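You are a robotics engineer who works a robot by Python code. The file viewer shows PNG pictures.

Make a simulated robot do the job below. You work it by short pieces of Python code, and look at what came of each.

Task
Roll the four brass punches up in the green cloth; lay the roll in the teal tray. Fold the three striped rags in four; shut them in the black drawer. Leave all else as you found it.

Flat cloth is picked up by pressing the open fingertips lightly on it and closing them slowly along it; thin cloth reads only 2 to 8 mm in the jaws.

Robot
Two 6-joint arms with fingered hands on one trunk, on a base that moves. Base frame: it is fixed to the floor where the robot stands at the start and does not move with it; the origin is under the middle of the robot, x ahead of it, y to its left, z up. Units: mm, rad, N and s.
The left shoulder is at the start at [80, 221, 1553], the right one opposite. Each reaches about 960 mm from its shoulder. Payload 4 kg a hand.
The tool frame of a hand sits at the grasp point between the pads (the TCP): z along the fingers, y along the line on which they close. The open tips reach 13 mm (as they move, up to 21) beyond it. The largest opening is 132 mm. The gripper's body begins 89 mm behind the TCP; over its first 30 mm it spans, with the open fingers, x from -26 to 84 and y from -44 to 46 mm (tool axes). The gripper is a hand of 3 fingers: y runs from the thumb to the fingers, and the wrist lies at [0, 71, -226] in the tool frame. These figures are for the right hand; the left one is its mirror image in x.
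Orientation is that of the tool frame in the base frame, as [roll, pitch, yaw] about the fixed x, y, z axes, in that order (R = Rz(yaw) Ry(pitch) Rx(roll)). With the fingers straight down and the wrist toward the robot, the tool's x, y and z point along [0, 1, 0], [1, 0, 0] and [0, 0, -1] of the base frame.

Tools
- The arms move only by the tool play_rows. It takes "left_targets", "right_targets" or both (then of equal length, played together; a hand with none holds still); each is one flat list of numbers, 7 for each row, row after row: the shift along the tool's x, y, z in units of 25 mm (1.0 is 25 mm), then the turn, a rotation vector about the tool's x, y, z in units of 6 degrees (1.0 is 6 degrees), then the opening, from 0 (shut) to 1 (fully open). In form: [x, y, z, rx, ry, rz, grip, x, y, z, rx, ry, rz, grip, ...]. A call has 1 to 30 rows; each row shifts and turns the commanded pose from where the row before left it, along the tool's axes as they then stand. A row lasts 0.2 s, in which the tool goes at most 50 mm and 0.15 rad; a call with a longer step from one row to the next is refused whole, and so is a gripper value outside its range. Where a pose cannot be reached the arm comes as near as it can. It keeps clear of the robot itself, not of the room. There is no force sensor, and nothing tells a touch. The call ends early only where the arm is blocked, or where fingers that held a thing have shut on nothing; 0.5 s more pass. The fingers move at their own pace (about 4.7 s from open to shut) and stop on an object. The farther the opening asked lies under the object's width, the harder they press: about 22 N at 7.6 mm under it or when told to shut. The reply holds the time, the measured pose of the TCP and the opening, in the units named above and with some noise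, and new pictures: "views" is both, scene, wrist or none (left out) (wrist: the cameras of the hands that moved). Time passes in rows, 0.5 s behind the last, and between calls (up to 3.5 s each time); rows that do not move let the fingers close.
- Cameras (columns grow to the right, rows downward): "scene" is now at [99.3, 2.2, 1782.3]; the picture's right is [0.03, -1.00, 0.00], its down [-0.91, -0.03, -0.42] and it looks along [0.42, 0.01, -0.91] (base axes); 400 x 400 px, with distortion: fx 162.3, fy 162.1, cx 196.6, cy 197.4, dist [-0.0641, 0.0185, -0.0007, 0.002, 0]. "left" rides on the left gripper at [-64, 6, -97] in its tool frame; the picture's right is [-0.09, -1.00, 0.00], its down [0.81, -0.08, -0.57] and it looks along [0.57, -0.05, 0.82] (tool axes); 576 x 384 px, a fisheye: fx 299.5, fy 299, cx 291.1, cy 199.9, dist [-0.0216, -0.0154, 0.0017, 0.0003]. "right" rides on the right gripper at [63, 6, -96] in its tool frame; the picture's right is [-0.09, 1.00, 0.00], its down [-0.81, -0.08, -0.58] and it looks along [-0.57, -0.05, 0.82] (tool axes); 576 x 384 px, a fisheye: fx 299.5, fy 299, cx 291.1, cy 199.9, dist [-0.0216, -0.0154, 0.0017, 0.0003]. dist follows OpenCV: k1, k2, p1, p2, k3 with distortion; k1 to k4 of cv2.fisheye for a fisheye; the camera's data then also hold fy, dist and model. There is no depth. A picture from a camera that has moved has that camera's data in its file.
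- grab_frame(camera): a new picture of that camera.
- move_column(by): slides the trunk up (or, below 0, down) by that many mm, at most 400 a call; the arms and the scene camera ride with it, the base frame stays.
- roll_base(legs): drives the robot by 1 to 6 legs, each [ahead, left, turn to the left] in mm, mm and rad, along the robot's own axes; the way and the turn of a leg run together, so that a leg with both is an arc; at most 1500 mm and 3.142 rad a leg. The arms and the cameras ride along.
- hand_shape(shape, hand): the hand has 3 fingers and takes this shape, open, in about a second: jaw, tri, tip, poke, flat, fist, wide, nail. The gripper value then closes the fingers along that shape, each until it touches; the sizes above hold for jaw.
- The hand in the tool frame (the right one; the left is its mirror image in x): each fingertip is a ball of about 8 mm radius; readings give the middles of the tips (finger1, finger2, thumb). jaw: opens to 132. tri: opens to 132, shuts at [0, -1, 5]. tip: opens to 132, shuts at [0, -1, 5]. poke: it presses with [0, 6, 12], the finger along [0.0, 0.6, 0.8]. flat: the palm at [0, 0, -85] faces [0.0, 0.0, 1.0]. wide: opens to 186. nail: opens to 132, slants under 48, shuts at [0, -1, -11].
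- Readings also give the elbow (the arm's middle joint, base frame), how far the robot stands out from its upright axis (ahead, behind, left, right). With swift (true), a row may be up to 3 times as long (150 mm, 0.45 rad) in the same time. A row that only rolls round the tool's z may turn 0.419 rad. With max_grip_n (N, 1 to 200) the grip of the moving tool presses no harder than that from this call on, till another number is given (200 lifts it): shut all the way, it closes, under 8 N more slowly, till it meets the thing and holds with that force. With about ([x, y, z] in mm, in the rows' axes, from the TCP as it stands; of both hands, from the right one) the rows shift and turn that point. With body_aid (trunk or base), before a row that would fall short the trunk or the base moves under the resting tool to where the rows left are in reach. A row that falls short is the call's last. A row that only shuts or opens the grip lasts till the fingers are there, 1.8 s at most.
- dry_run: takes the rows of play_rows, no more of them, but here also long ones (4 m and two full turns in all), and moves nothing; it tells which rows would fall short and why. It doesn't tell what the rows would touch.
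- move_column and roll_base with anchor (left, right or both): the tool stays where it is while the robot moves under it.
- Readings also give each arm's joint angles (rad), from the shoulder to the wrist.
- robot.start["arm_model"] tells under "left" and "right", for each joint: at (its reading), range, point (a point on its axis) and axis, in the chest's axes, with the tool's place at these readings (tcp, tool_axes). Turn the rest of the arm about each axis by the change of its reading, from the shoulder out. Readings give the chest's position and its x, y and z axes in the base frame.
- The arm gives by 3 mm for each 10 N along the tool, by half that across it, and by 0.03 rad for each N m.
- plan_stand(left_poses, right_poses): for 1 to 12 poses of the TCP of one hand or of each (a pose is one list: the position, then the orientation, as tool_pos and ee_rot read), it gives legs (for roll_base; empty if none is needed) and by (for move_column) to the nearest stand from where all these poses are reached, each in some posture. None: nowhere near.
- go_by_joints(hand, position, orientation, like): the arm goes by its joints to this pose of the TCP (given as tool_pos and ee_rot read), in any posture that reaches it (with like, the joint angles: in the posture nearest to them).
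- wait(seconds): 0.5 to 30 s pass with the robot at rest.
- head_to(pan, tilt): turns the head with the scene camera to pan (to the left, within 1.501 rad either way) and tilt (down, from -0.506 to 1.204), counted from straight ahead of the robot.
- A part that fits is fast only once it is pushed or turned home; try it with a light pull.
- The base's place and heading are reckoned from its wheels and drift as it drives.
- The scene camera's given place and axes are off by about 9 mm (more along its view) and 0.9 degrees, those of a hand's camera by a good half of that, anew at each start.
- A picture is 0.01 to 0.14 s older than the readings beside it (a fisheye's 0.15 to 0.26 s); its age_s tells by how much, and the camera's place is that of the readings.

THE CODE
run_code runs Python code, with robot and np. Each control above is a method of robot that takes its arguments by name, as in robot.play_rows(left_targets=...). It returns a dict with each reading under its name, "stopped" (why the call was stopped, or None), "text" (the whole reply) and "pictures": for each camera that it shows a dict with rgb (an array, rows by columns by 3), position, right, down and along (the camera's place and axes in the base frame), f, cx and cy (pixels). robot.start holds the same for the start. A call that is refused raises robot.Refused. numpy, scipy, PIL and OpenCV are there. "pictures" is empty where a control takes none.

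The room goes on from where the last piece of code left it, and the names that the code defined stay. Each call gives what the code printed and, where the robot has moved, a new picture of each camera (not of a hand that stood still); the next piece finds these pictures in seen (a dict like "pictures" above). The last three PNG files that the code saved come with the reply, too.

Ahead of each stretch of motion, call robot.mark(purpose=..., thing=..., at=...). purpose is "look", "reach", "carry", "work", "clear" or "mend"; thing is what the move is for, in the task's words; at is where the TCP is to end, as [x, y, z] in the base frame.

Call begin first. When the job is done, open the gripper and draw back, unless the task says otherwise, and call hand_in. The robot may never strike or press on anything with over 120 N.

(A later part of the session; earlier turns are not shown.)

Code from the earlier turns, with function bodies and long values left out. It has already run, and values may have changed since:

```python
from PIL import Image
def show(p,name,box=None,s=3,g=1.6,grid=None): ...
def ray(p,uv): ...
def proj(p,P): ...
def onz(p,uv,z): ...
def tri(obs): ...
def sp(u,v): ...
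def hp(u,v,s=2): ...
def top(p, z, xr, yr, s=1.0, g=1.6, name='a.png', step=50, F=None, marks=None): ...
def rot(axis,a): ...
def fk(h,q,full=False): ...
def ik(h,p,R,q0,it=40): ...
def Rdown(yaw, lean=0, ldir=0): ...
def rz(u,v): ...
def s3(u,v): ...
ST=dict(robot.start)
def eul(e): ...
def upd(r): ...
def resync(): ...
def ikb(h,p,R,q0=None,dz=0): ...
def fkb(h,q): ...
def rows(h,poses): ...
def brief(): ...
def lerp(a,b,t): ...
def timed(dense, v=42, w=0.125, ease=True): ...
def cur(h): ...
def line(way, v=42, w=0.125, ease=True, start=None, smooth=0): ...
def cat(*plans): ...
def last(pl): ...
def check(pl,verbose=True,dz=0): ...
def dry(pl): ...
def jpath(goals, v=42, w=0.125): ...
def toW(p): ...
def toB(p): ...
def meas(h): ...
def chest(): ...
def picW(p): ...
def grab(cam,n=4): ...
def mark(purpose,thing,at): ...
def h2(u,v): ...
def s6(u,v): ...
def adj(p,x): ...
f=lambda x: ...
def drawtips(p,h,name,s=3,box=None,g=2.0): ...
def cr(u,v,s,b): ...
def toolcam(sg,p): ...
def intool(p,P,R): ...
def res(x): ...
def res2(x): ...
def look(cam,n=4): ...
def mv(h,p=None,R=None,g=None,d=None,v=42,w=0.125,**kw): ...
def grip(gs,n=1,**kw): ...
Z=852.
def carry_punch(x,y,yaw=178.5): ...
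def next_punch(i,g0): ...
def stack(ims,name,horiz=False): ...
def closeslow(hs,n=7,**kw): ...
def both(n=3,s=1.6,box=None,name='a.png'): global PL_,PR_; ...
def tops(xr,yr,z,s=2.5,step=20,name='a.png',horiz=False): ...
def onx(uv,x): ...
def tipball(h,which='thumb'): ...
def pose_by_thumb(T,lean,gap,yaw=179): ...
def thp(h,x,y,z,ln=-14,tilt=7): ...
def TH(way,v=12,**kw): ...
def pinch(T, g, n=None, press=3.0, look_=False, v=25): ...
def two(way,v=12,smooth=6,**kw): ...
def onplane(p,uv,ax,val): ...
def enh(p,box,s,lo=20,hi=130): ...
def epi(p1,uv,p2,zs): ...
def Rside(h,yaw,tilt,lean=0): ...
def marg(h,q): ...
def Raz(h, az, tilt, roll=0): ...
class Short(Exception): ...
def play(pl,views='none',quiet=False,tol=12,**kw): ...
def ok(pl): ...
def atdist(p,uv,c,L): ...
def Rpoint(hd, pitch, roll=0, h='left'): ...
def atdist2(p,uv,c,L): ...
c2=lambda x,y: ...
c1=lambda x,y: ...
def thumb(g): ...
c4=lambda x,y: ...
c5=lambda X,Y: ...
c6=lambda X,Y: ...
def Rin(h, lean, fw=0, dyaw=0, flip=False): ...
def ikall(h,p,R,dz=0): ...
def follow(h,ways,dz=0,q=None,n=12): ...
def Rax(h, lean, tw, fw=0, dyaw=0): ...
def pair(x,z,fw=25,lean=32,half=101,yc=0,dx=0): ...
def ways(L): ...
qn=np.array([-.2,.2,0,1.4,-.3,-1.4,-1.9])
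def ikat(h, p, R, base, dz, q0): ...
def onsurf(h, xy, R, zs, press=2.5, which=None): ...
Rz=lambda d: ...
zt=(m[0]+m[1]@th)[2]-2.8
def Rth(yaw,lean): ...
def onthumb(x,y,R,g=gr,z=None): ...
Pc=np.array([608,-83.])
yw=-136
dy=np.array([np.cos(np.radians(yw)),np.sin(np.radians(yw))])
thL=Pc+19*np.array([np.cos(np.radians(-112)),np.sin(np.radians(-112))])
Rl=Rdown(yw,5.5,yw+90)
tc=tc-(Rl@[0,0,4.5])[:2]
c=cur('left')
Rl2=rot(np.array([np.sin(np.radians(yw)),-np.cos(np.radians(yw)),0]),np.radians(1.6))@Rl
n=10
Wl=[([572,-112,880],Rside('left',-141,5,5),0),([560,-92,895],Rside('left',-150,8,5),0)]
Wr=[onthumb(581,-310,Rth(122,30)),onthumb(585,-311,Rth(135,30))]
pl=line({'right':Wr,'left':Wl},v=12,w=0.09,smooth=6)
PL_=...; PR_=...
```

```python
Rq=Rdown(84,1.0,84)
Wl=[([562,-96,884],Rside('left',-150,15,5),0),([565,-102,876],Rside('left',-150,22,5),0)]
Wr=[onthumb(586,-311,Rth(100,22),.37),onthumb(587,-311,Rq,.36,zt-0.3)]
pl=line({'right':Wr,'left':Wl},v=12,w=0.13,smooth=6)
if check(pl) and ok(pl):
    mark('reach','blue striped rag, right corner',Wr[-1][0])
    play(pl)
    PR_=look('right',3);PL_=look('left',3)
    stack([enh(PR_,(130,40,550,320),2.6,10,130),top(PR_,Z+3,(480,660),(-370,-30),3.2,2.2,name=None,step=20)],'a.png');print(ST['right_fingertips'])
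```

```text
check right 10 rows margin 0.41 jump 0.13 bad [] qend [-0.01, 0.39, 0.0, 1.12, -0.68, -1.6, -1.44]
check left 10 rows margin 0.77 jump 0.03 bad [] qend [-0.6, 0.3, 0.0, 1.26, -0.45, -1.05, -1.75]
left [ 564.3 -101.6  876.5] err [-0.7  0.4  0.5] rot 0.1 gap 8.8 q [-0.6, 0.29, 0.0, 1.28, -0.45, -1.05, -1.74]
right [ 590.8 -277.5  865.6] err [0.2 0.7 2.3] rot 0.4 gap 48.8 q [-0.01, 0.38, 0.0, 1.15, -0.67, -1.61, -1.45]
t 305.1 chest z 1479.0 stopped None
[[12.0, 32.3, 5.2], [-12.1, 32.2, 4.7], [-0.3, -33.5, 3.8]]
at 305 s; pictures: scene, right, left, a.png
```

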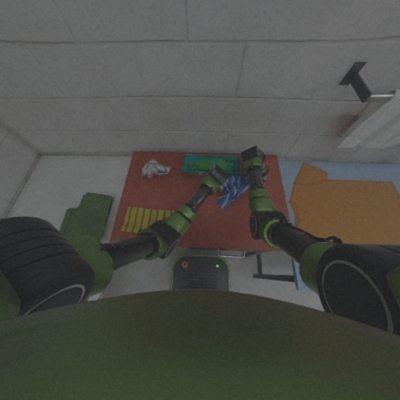

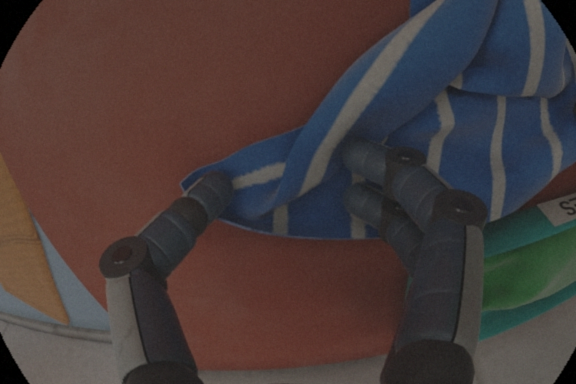

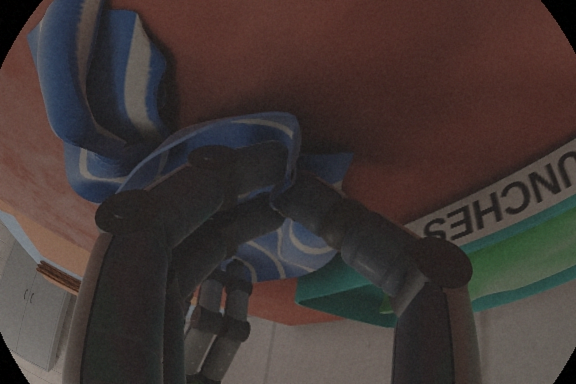

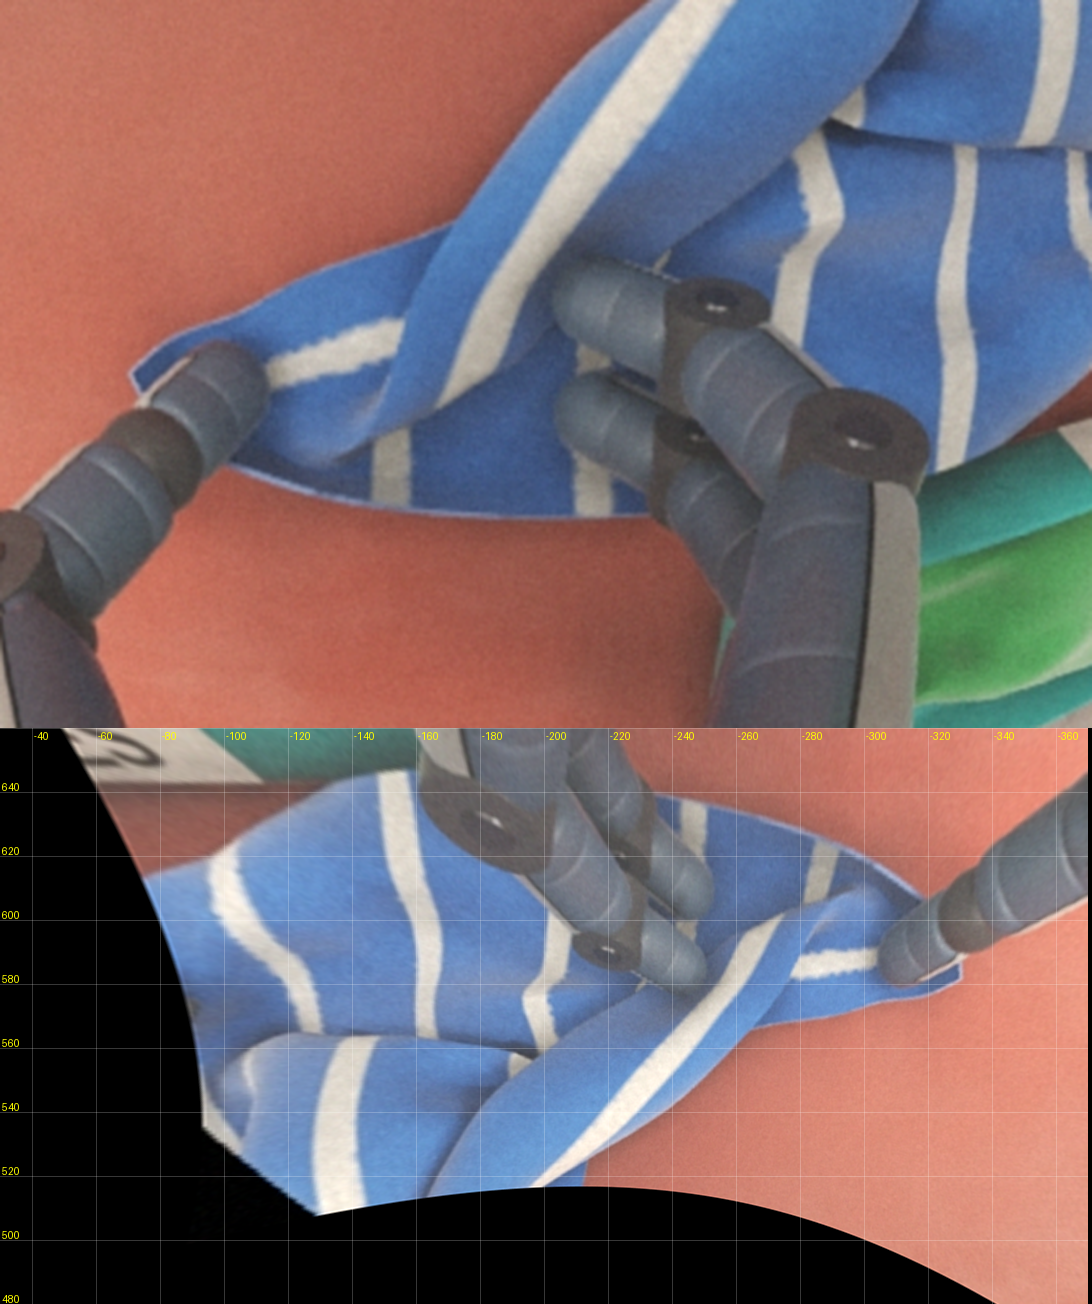

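```python
n=10;cl=cur('left');Rq2=Rdown(80,0.3,80);P_=[];L_=[]
for i in range(1,n+1):
    t=i/n;g=.36*(1-t);R=lerp((0,Rq,0),(0,Rq2,0),min(1,3*t))[1]
    tv=np.array([0,-(9+24.5*(1-t)),3.8]);P_.append((np.array([587,-311+4*t,zt-1.2+1.0*t])-R@tv,R,g));L_.append((cl[0]+np.array([3,-34,0])*t,cl[1],0))
pl={'right':P_+[P_[-1]],'left':L_+[L_[-1]]}
if check(pl) and ok(pl):
    play(pl)
    PR_=look('right',3)
    stack([enh(PR_,(130,40,550,320),2.8,10,130)],'a.png');print(ST['right_fingertips'])
```

```text
check right 11 rows margin 0.38 jump 0.03 bad [] qend [0.02, 0.4, 0.0, 1.11, -0.68, -1.62, -1.41]
check left 11 rows margin 0.96 jump 0.03 bad [] qend [-0.65, 0.37, 0.0, 1.16, -0.48, -1.04, -1.67]
left [ 567.3 -135.2  876.8] err [-0.7  0.8  0.8] rot 0.1 gap 8.8 q [-0.65, 0.36, 0.0, 1.18, -0.48, -1.05, -1.68]
right [ 588.  -297.9  863.1] err [-0.5  0.2  0.3] rot 0.5 gap 11.2 q [0.02, 0.39, 0.0, 1.12, -0.68, -1.63, -1.42]
t 308.0 chest z 1479.0 stopped None
[[12.1, 10.5, 3.4], [-12.4, 6.9, 2.2], [0.3, -6.4, 0.2]]
at 308 s; pictures: scene, right, left, a.png
```

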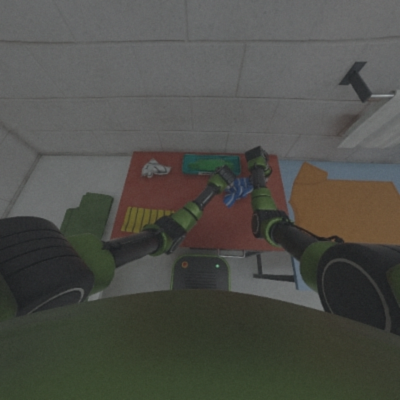

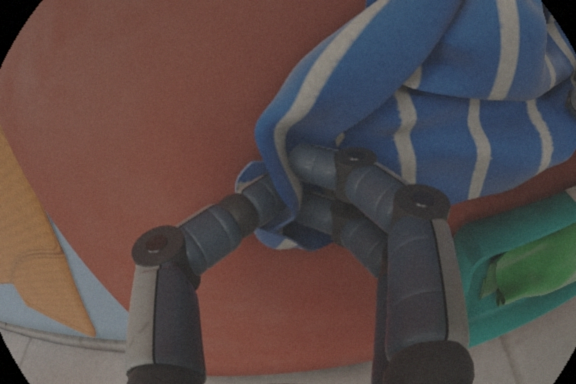

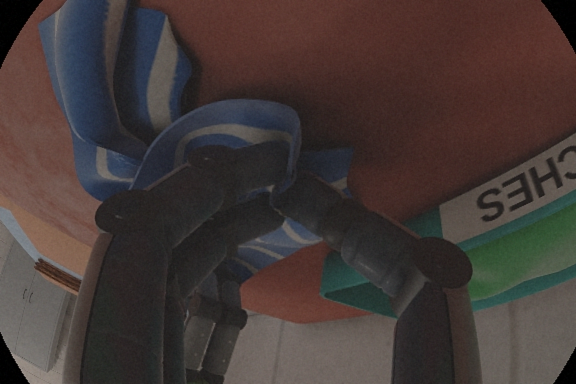

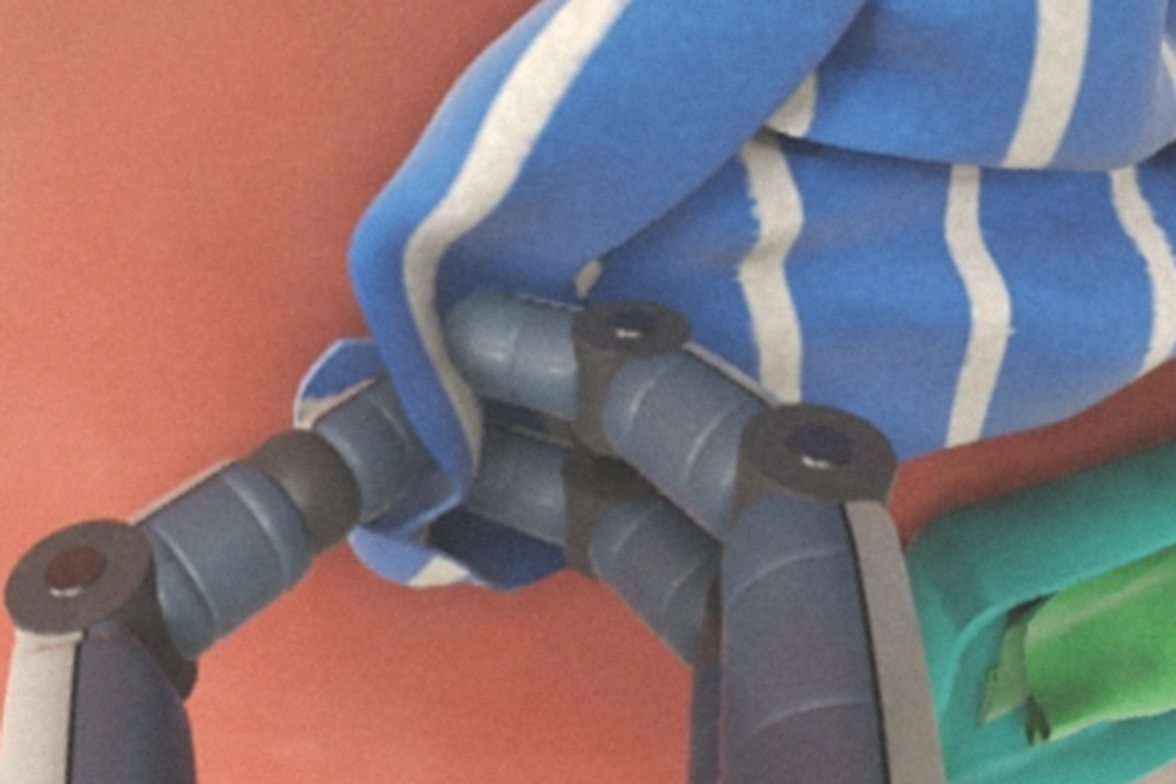

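```python
def bp(x,z,half=89,yc=-30,fw=35,tilt=18,yl=-142,yr=105,dx=0):
    return {'left':(np.array([x+dx,yc+half,z]),Rside('left',yl,tilt,fw),0),'right':(np.array([x-dx,yc-half,z]),Rside('right',yr,tilt,fw),0)}
W=ways([bp(562,915,85,-200,8,14,-148,88,-8),bp(545,1030,86,-120,24,18,-145,98,-6),bp(555,1145,89,-30,38,18,dx=-5)])
pl=line(W,v=34,smooth=8)
if check(pl) and ok(pl):
    mark('work','blue striped rag: open it out',W['left'][-1][0])
    play(pl)
    PL_=look('left',1);PR_=look('right',1);PS_=look('scene',3)
    stack([stack([show(PL_,'a.png',None,1.6,2.3),show(PR_,'a.png',None,1.6,2.0)],'a.png') or Image.open('a.png').copy(),enh(PS_,(160,130,250,230),8,20,170)],'a.png',True)
```

```text
check left 12 rows margin 0.31 jump 0.16 bad [] qend [-0.51, 0.01, 0.0, 2.26, -0.76, -1.35, -1.8]
check right 12 rows margin 0.27 jump 0.18 bad [] qend [-0.33, 0.1, 0.0, 2.25, -0.67, -1.74, -1.46]
left [ 549.4   60.6 1145.7] err [-0.6  1.6  0.7] rot 0.2 gap 7.6 q [-0.52, 0.01, 0.0, 2.26, -0.77, -1.36, -1.81]
right [ 559.9 -118.5 1144.4] err [-0.1  0.5 -0.6] rot 0.3 gap 10.3 q [-0.33, 0.1, 0.0, 2.26, -0.66, -1.74, -1.46]
t 311.7 chest z 1479.0 stopped None
at 314 s; pictures: scene, right, left, a.png
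```

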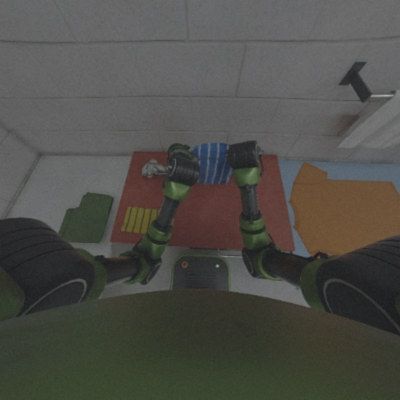

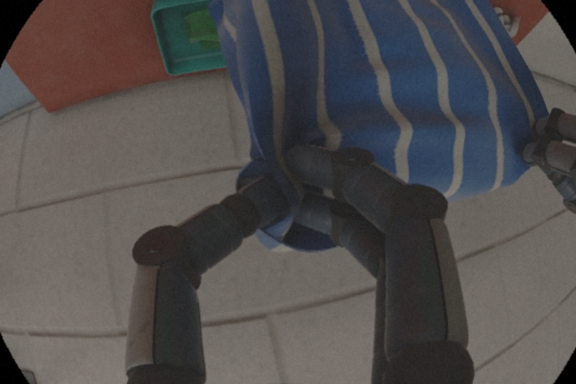

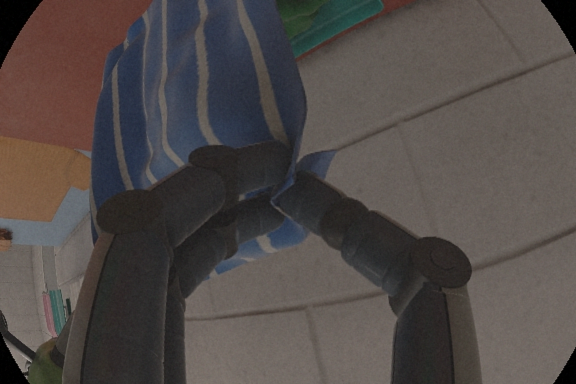

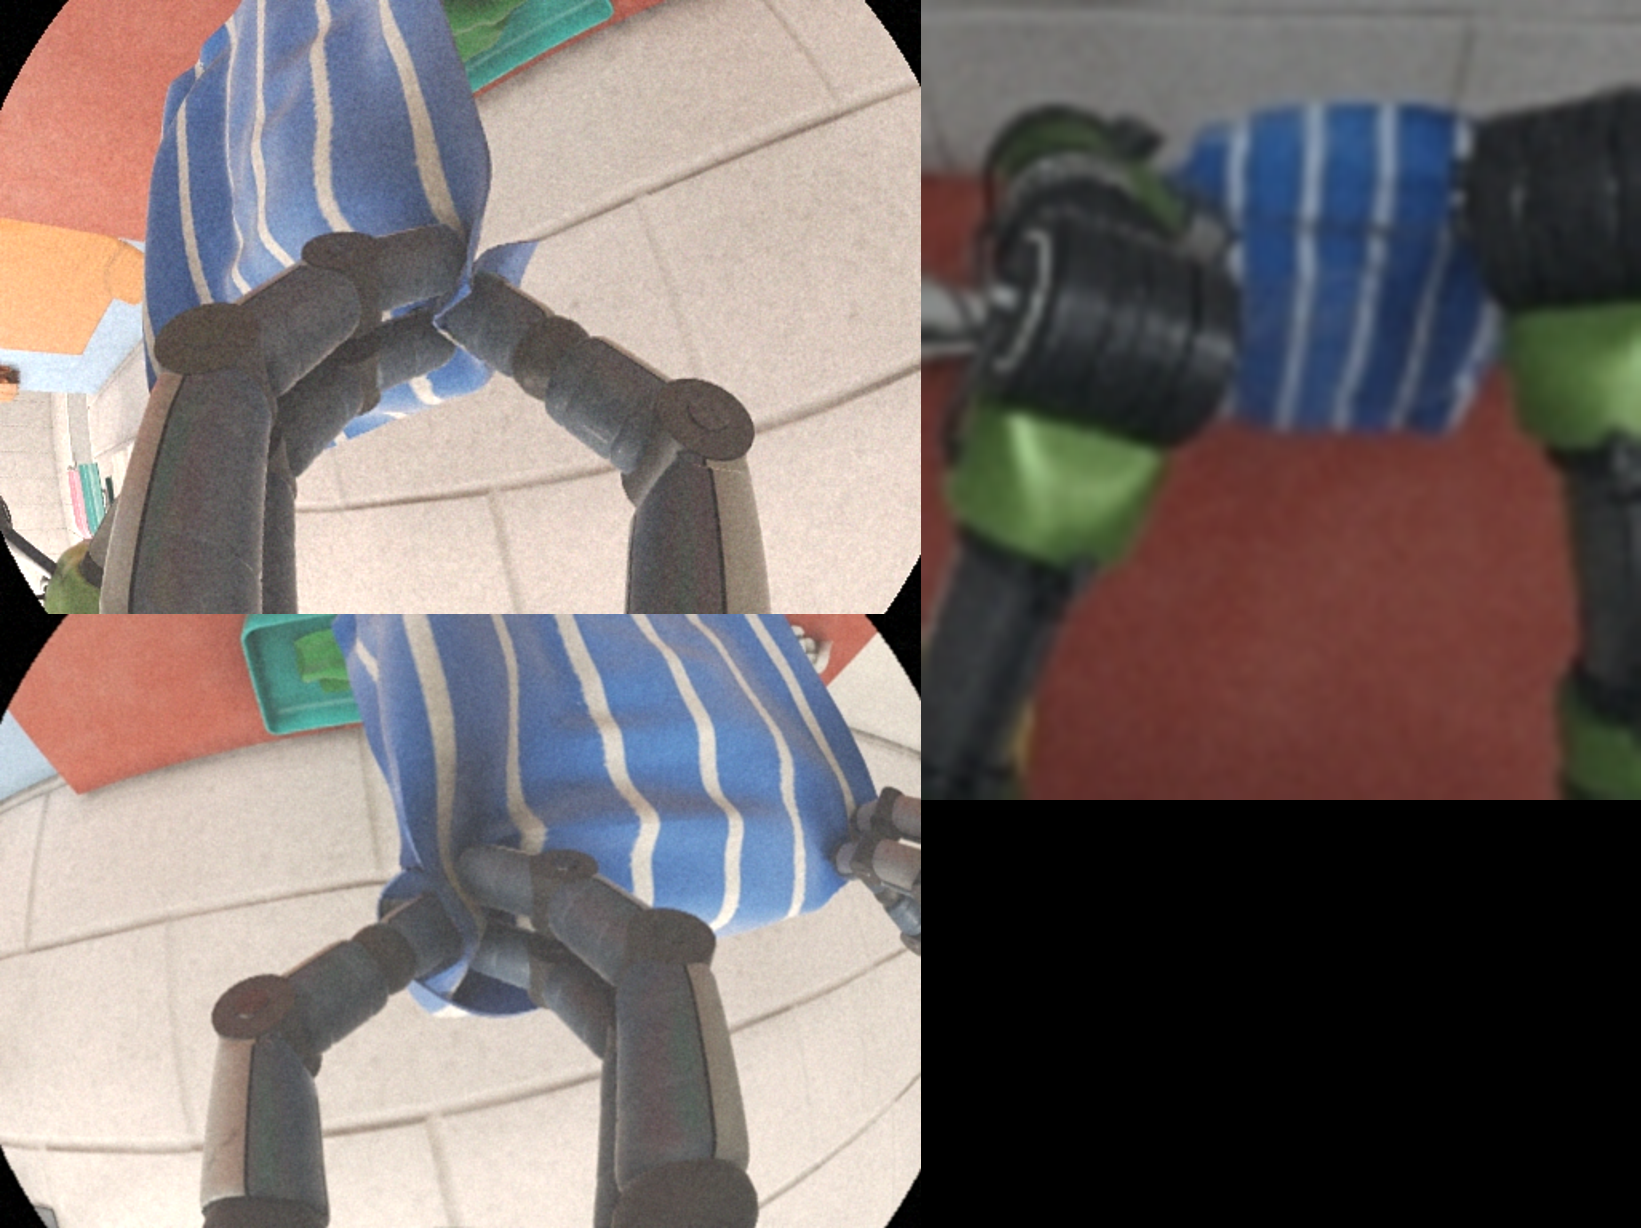

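```python
W=ways([bp(580,1105,90,-30,34,18,dx=-5),bp(570,1078,90,-30,32,18,dx=-5),bp(505,1030,90,-30,30,20,dx=-5),bp(405,962,90,-30,26,22,dx=-5)])
pl=line(W,v=22,smooth=8)
if check(pl) and ok(pl):
    mark('work','blue striped rag: lay the lower half',W['left'][-1][0])
    play(pl)
    PL_=look('left',2);PR_=look('right',2);PS_=look('scene',6)
    stack([stack([show(PL_,'a.png',None,1.6,2.3),show(PR_,'a.png',None,1.6,2.0)],'a.png') or Image.open('a.png').copy(),enh(PS_,(165,155,245,235),9,20,170)],'a.png',True)
```

```text
check left 14 rows margin 0.34 jump 0.06 bad [] qend [-0.68, -0.44, 0.0, 2.18, -0.78, -1.17, -1.4]
check right 14 rows margin 0.28 jump 0.07 bad [] qend [-0.39, -0.39, 0.0, 2.22, -0.53, -1.47, -1.21]
left [399.5  62.  963. ] err [-0.5  2.   1. ] rot 0.3 gap 7.6 q [-0.68, -0.44, 0.0, 2.18, -0.78, -1.17, -1.39]
right [ 409.4 -118.7  962.2] err [-0.6  1.3  0.2] rot 0.2 gap 10.2 q [-0.4, -0.4, 0.0, 2.22, -0.53, -1.47, -1.2]
t 317.1 chest z 1479.0 stopped None
at 317 s; pictures: scene, right, left, a.png
```

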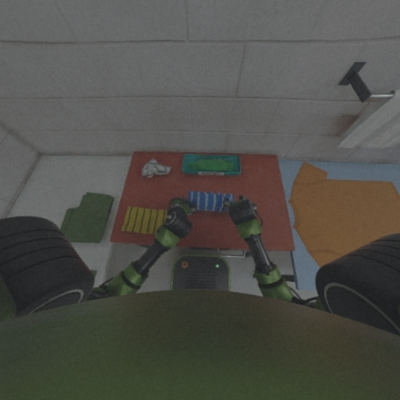

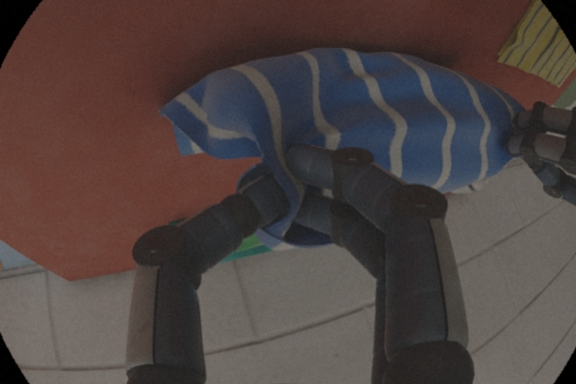

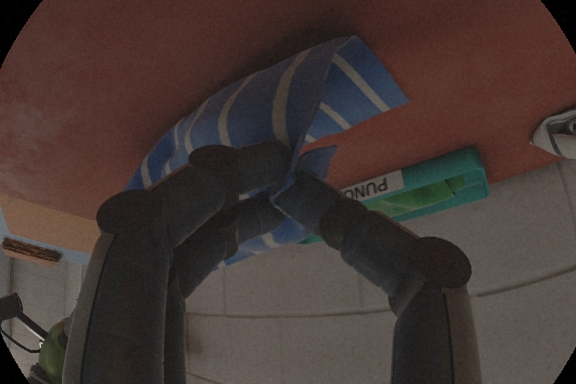

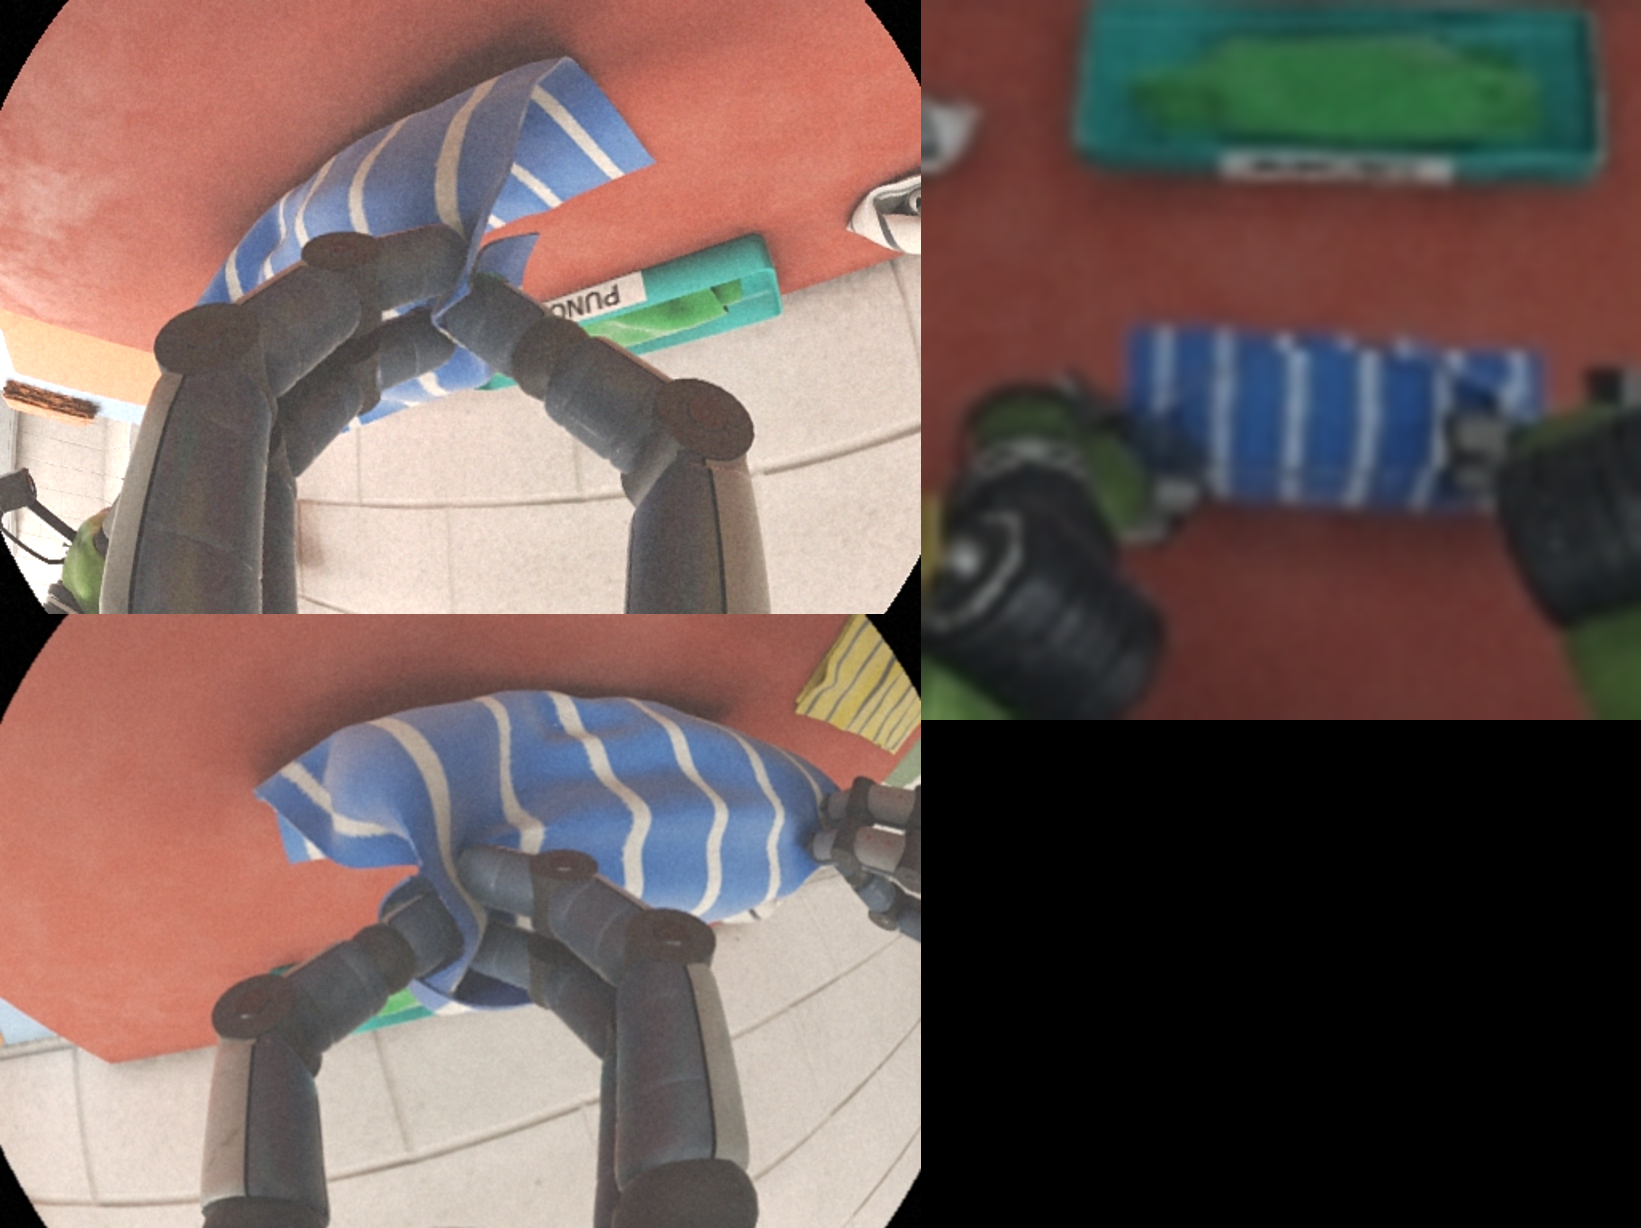

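```python
print('corners',onz(PL_,[(409,101),(355,36)],Z+2),onz(PR_,[(181,155),(160,111)],Z+2))
print('lower stripes',onz(PL_,[(385,111),(347,127),(312,140)],Z+2),onz(PR_,[(198,152)],Z+2))
stack([enh(PL_,(190,120,380,290),5,10,130),enh(PR_,(380,90,576,260),5,10,130)],'a.png',True)
top(PS_,Z+2,(380,600),(-220,140),3,1.8,name='b.png',step=20)
```

```text
corners [[522.5  91.8 854. ]
 [437.2  89.8 854. ]] [[ 509.3 -170.3  854. ]
 [ 451.4 -178.4  854. ]]
lower stripes [[522.4  68.7 854. ]
 [521.7  30.3 854. ]
 [517.6  -6.2 854. ]] [[ 509.8 -154.7  854. ]]
at 317 s; pictures: a.png, b.png
```

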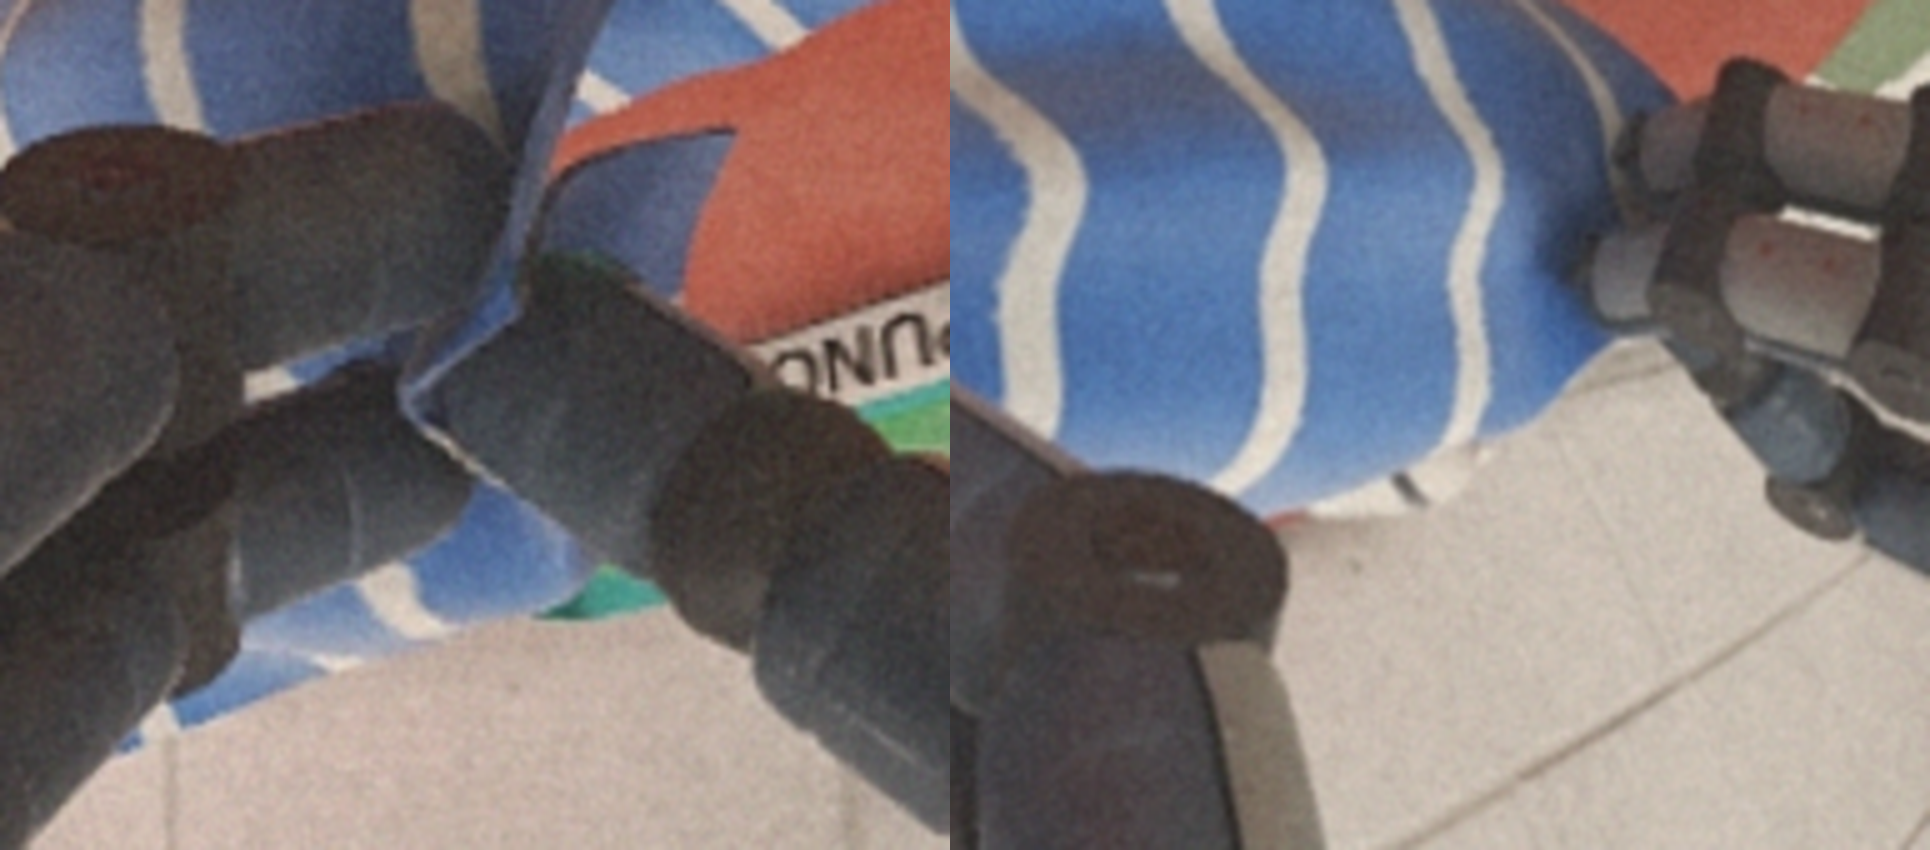

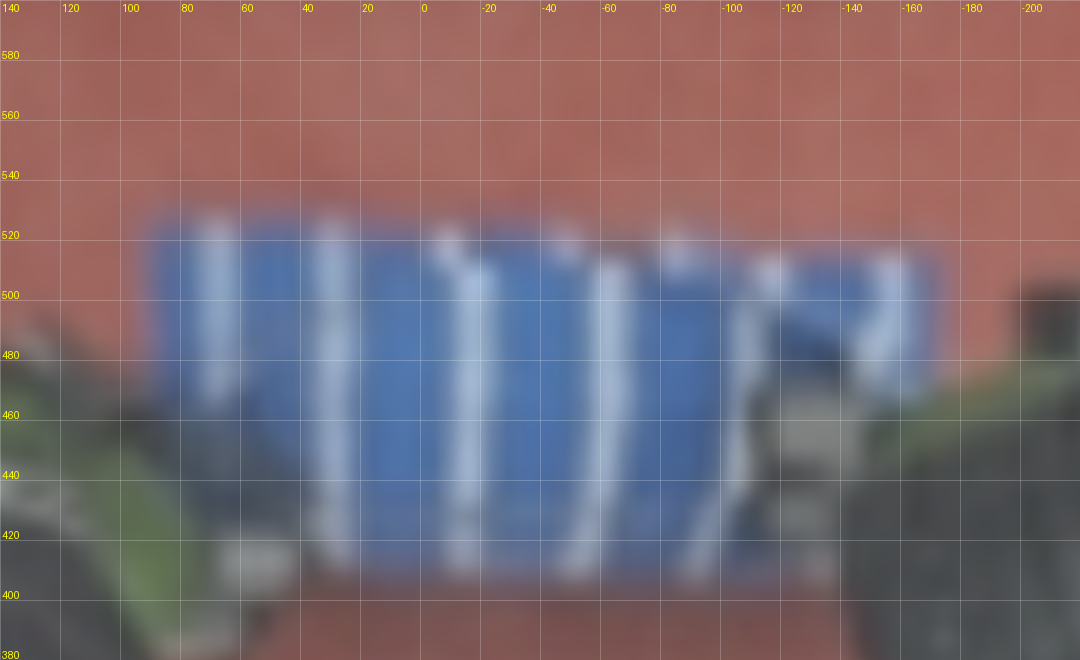

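```python
for a,b in [((275,246.4),(482,179.6)),((259,253),(434,189))]: print(tri([(PL_,a),(PR_,b)]))
W=ways([bp(388,925,90,-29,22,22,dx=0),bp(400,908,90,-29,16,22,dx=1),bp(440,898,90,-28,10,20,dx=1),bp(462,890,90,-28,5,18,dx=1)])
pl=line(W,v=16,smooth=8)
if check(pl) and ok(pl):
    mark('work','blue striped rag: first fold',W['left'][-1][0])
    play(pl)
    PL_=look('left',2);PR_=look('right',2);PS_=look('scene',6)
    stack([stack([show(PL_,'a.png',None,1.6,2.3),show(PR_,'a.png',None,1.6,2.0)],'a.png') or Image.open('a.png').copy(),enh(PS_,(165,155,245,235),9,20,170)],'a.png',True)
```

```text
(array([427.7,  27.9, 973.7]), [0.3, 0.3])
(array([446.9,  -5.2, 966.8]), [3.1, 3.1])
check left 9 rows margin 0.40 jump 0.11 bad [] qend [-0.41, -0.12, 0.0, 1.83, -0.4, -1.22, -1.9]
check right 9 rows margin 0.36 jump 0.08 bad [] qend [-0.27, -0.06, 0.0, 1.8, -0.42, -1.6, -1.53]
left [462.4  63.1 890.3] err [-0.6  1.1  0.3] rot 0.1 gap 7.6 q [-0.42, -0.13, 0.0, 1.84, -0.41, -1.22, -1.9]
right [ 461.6 -117.1  890.2] err [0.6 0.9 0.2] rot 0.5 gap 10.2 q [-0.28, -0.07, 0.0, 1.82, -0.42, -1.6, -1.52]
t 320.2 chest z 1479.0 stopped None
at 320 s; pictures: scene, right, left, a.png
```

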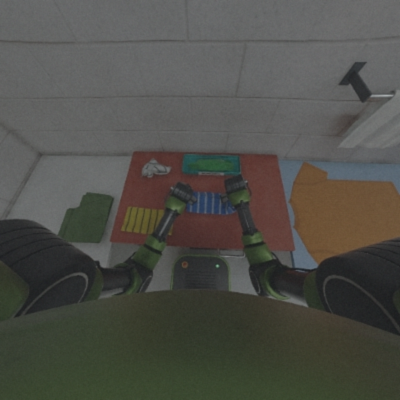

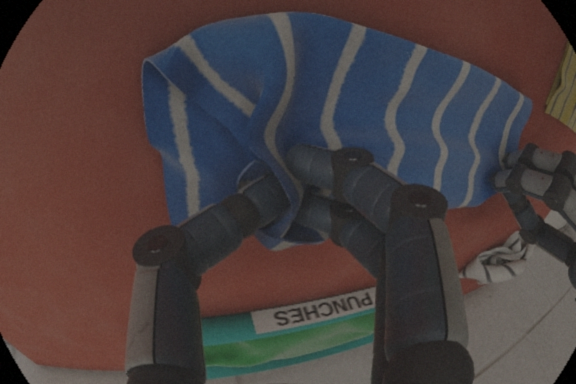

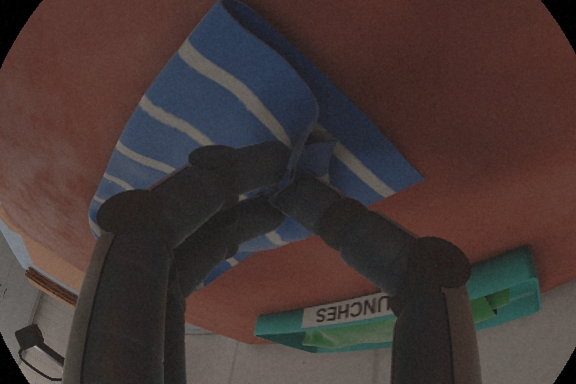

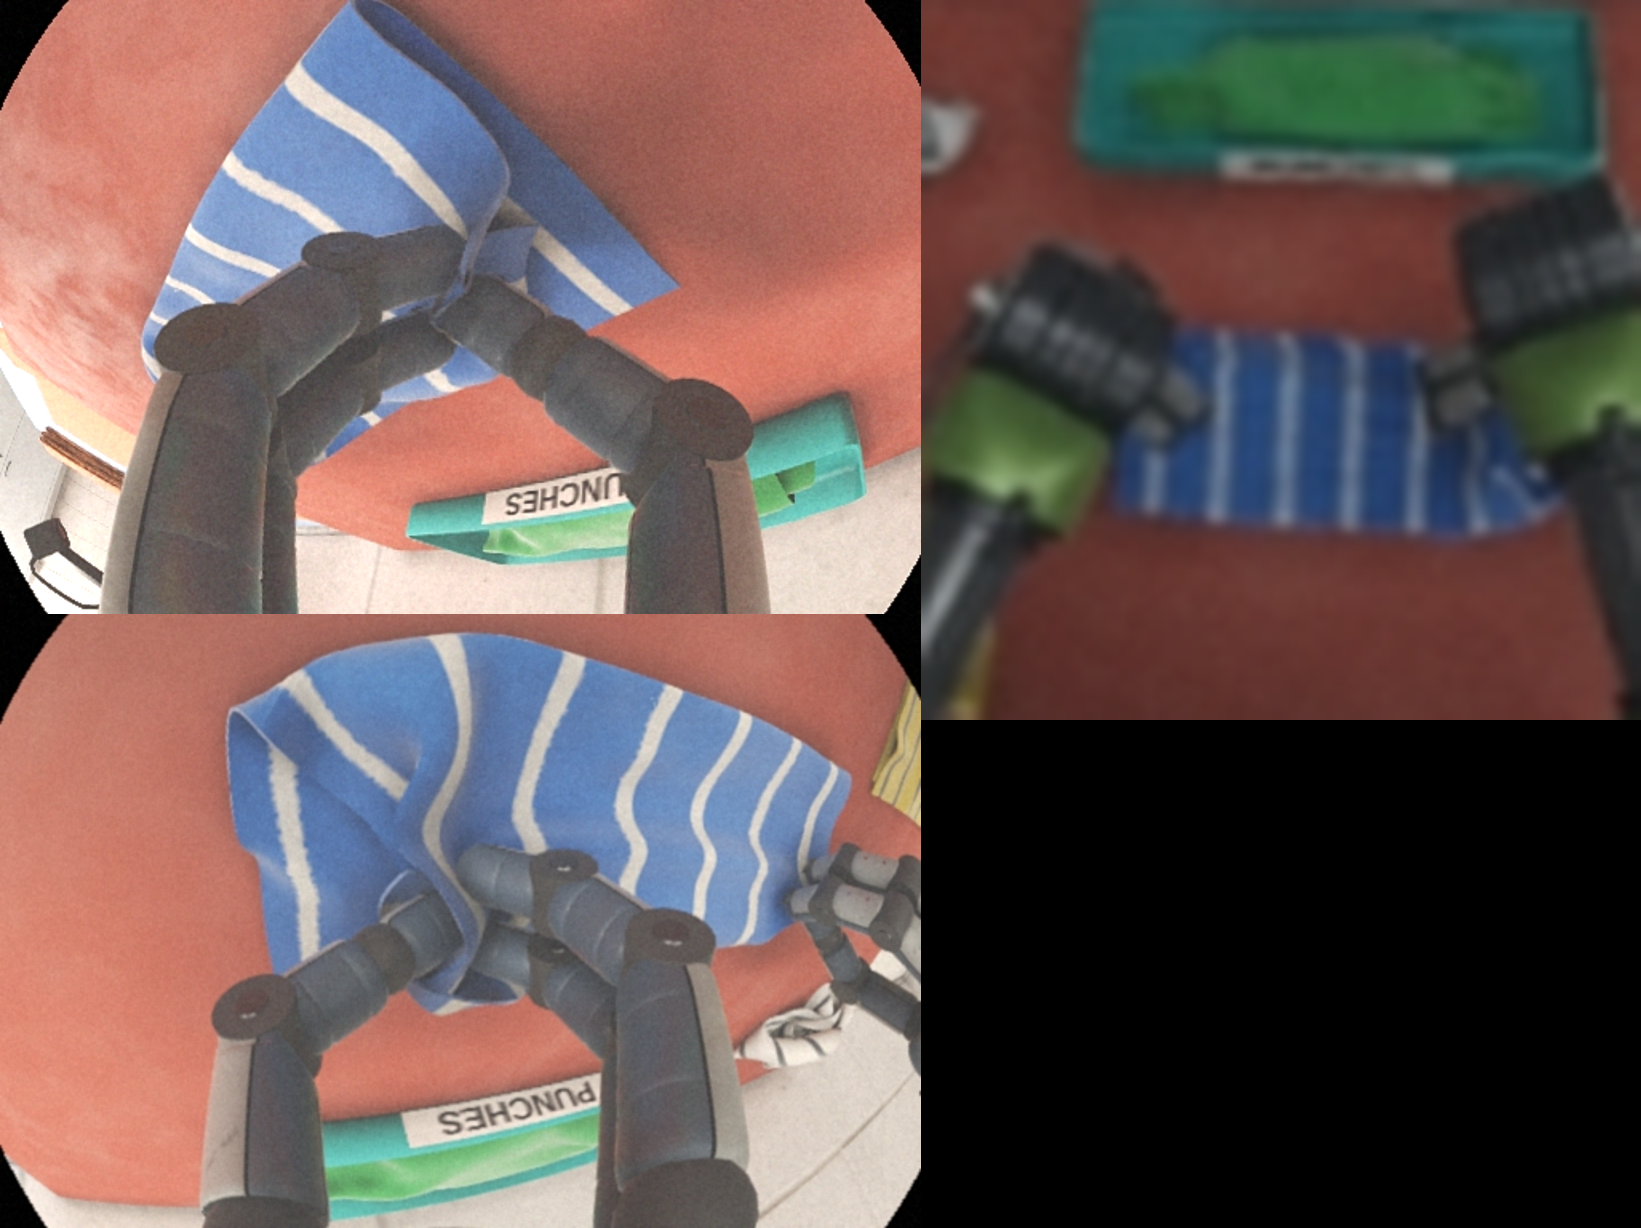

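```python
print('lower',onz(PL_,[(425,179),(388,193)],Z+2),onz(PR_,[(171,225),(193,212)],Z+2))
print('fold',onz(PL_,[(222,2)],Z+6),onz(PR_,[(146,60),(532,99)],Z+6))
stack([enh(PL_,(190,120,400,300),4.5,10,130),enh(PR_,(380,90,576,270),4.5,10,130)],'a.png',True)
stack([top(PS_,Z+4,(360,560),(-200,120),3,1.8,name=None,step=20),top(PR_,Z+4,(360,560),(-200,120),3,2.2,name=None,step=20),top(PL_,Z+4,(360,560),(-200,120),3,2.2,name=None,step=20)],'b.png')
```

```text
lower [[524.9  93.  854. ]
 [522.4  70.7 854. ]] [[ 513.7 -173.8  854. ]
 [ 504.2 -159.2  854. ]]
fold [[399.3  89.9 858. ]] [[ 412.  -178.2  858. ]
 [ 397.2  110.4  858. ]]
at 320 s; pictures: a.png, b.png
```

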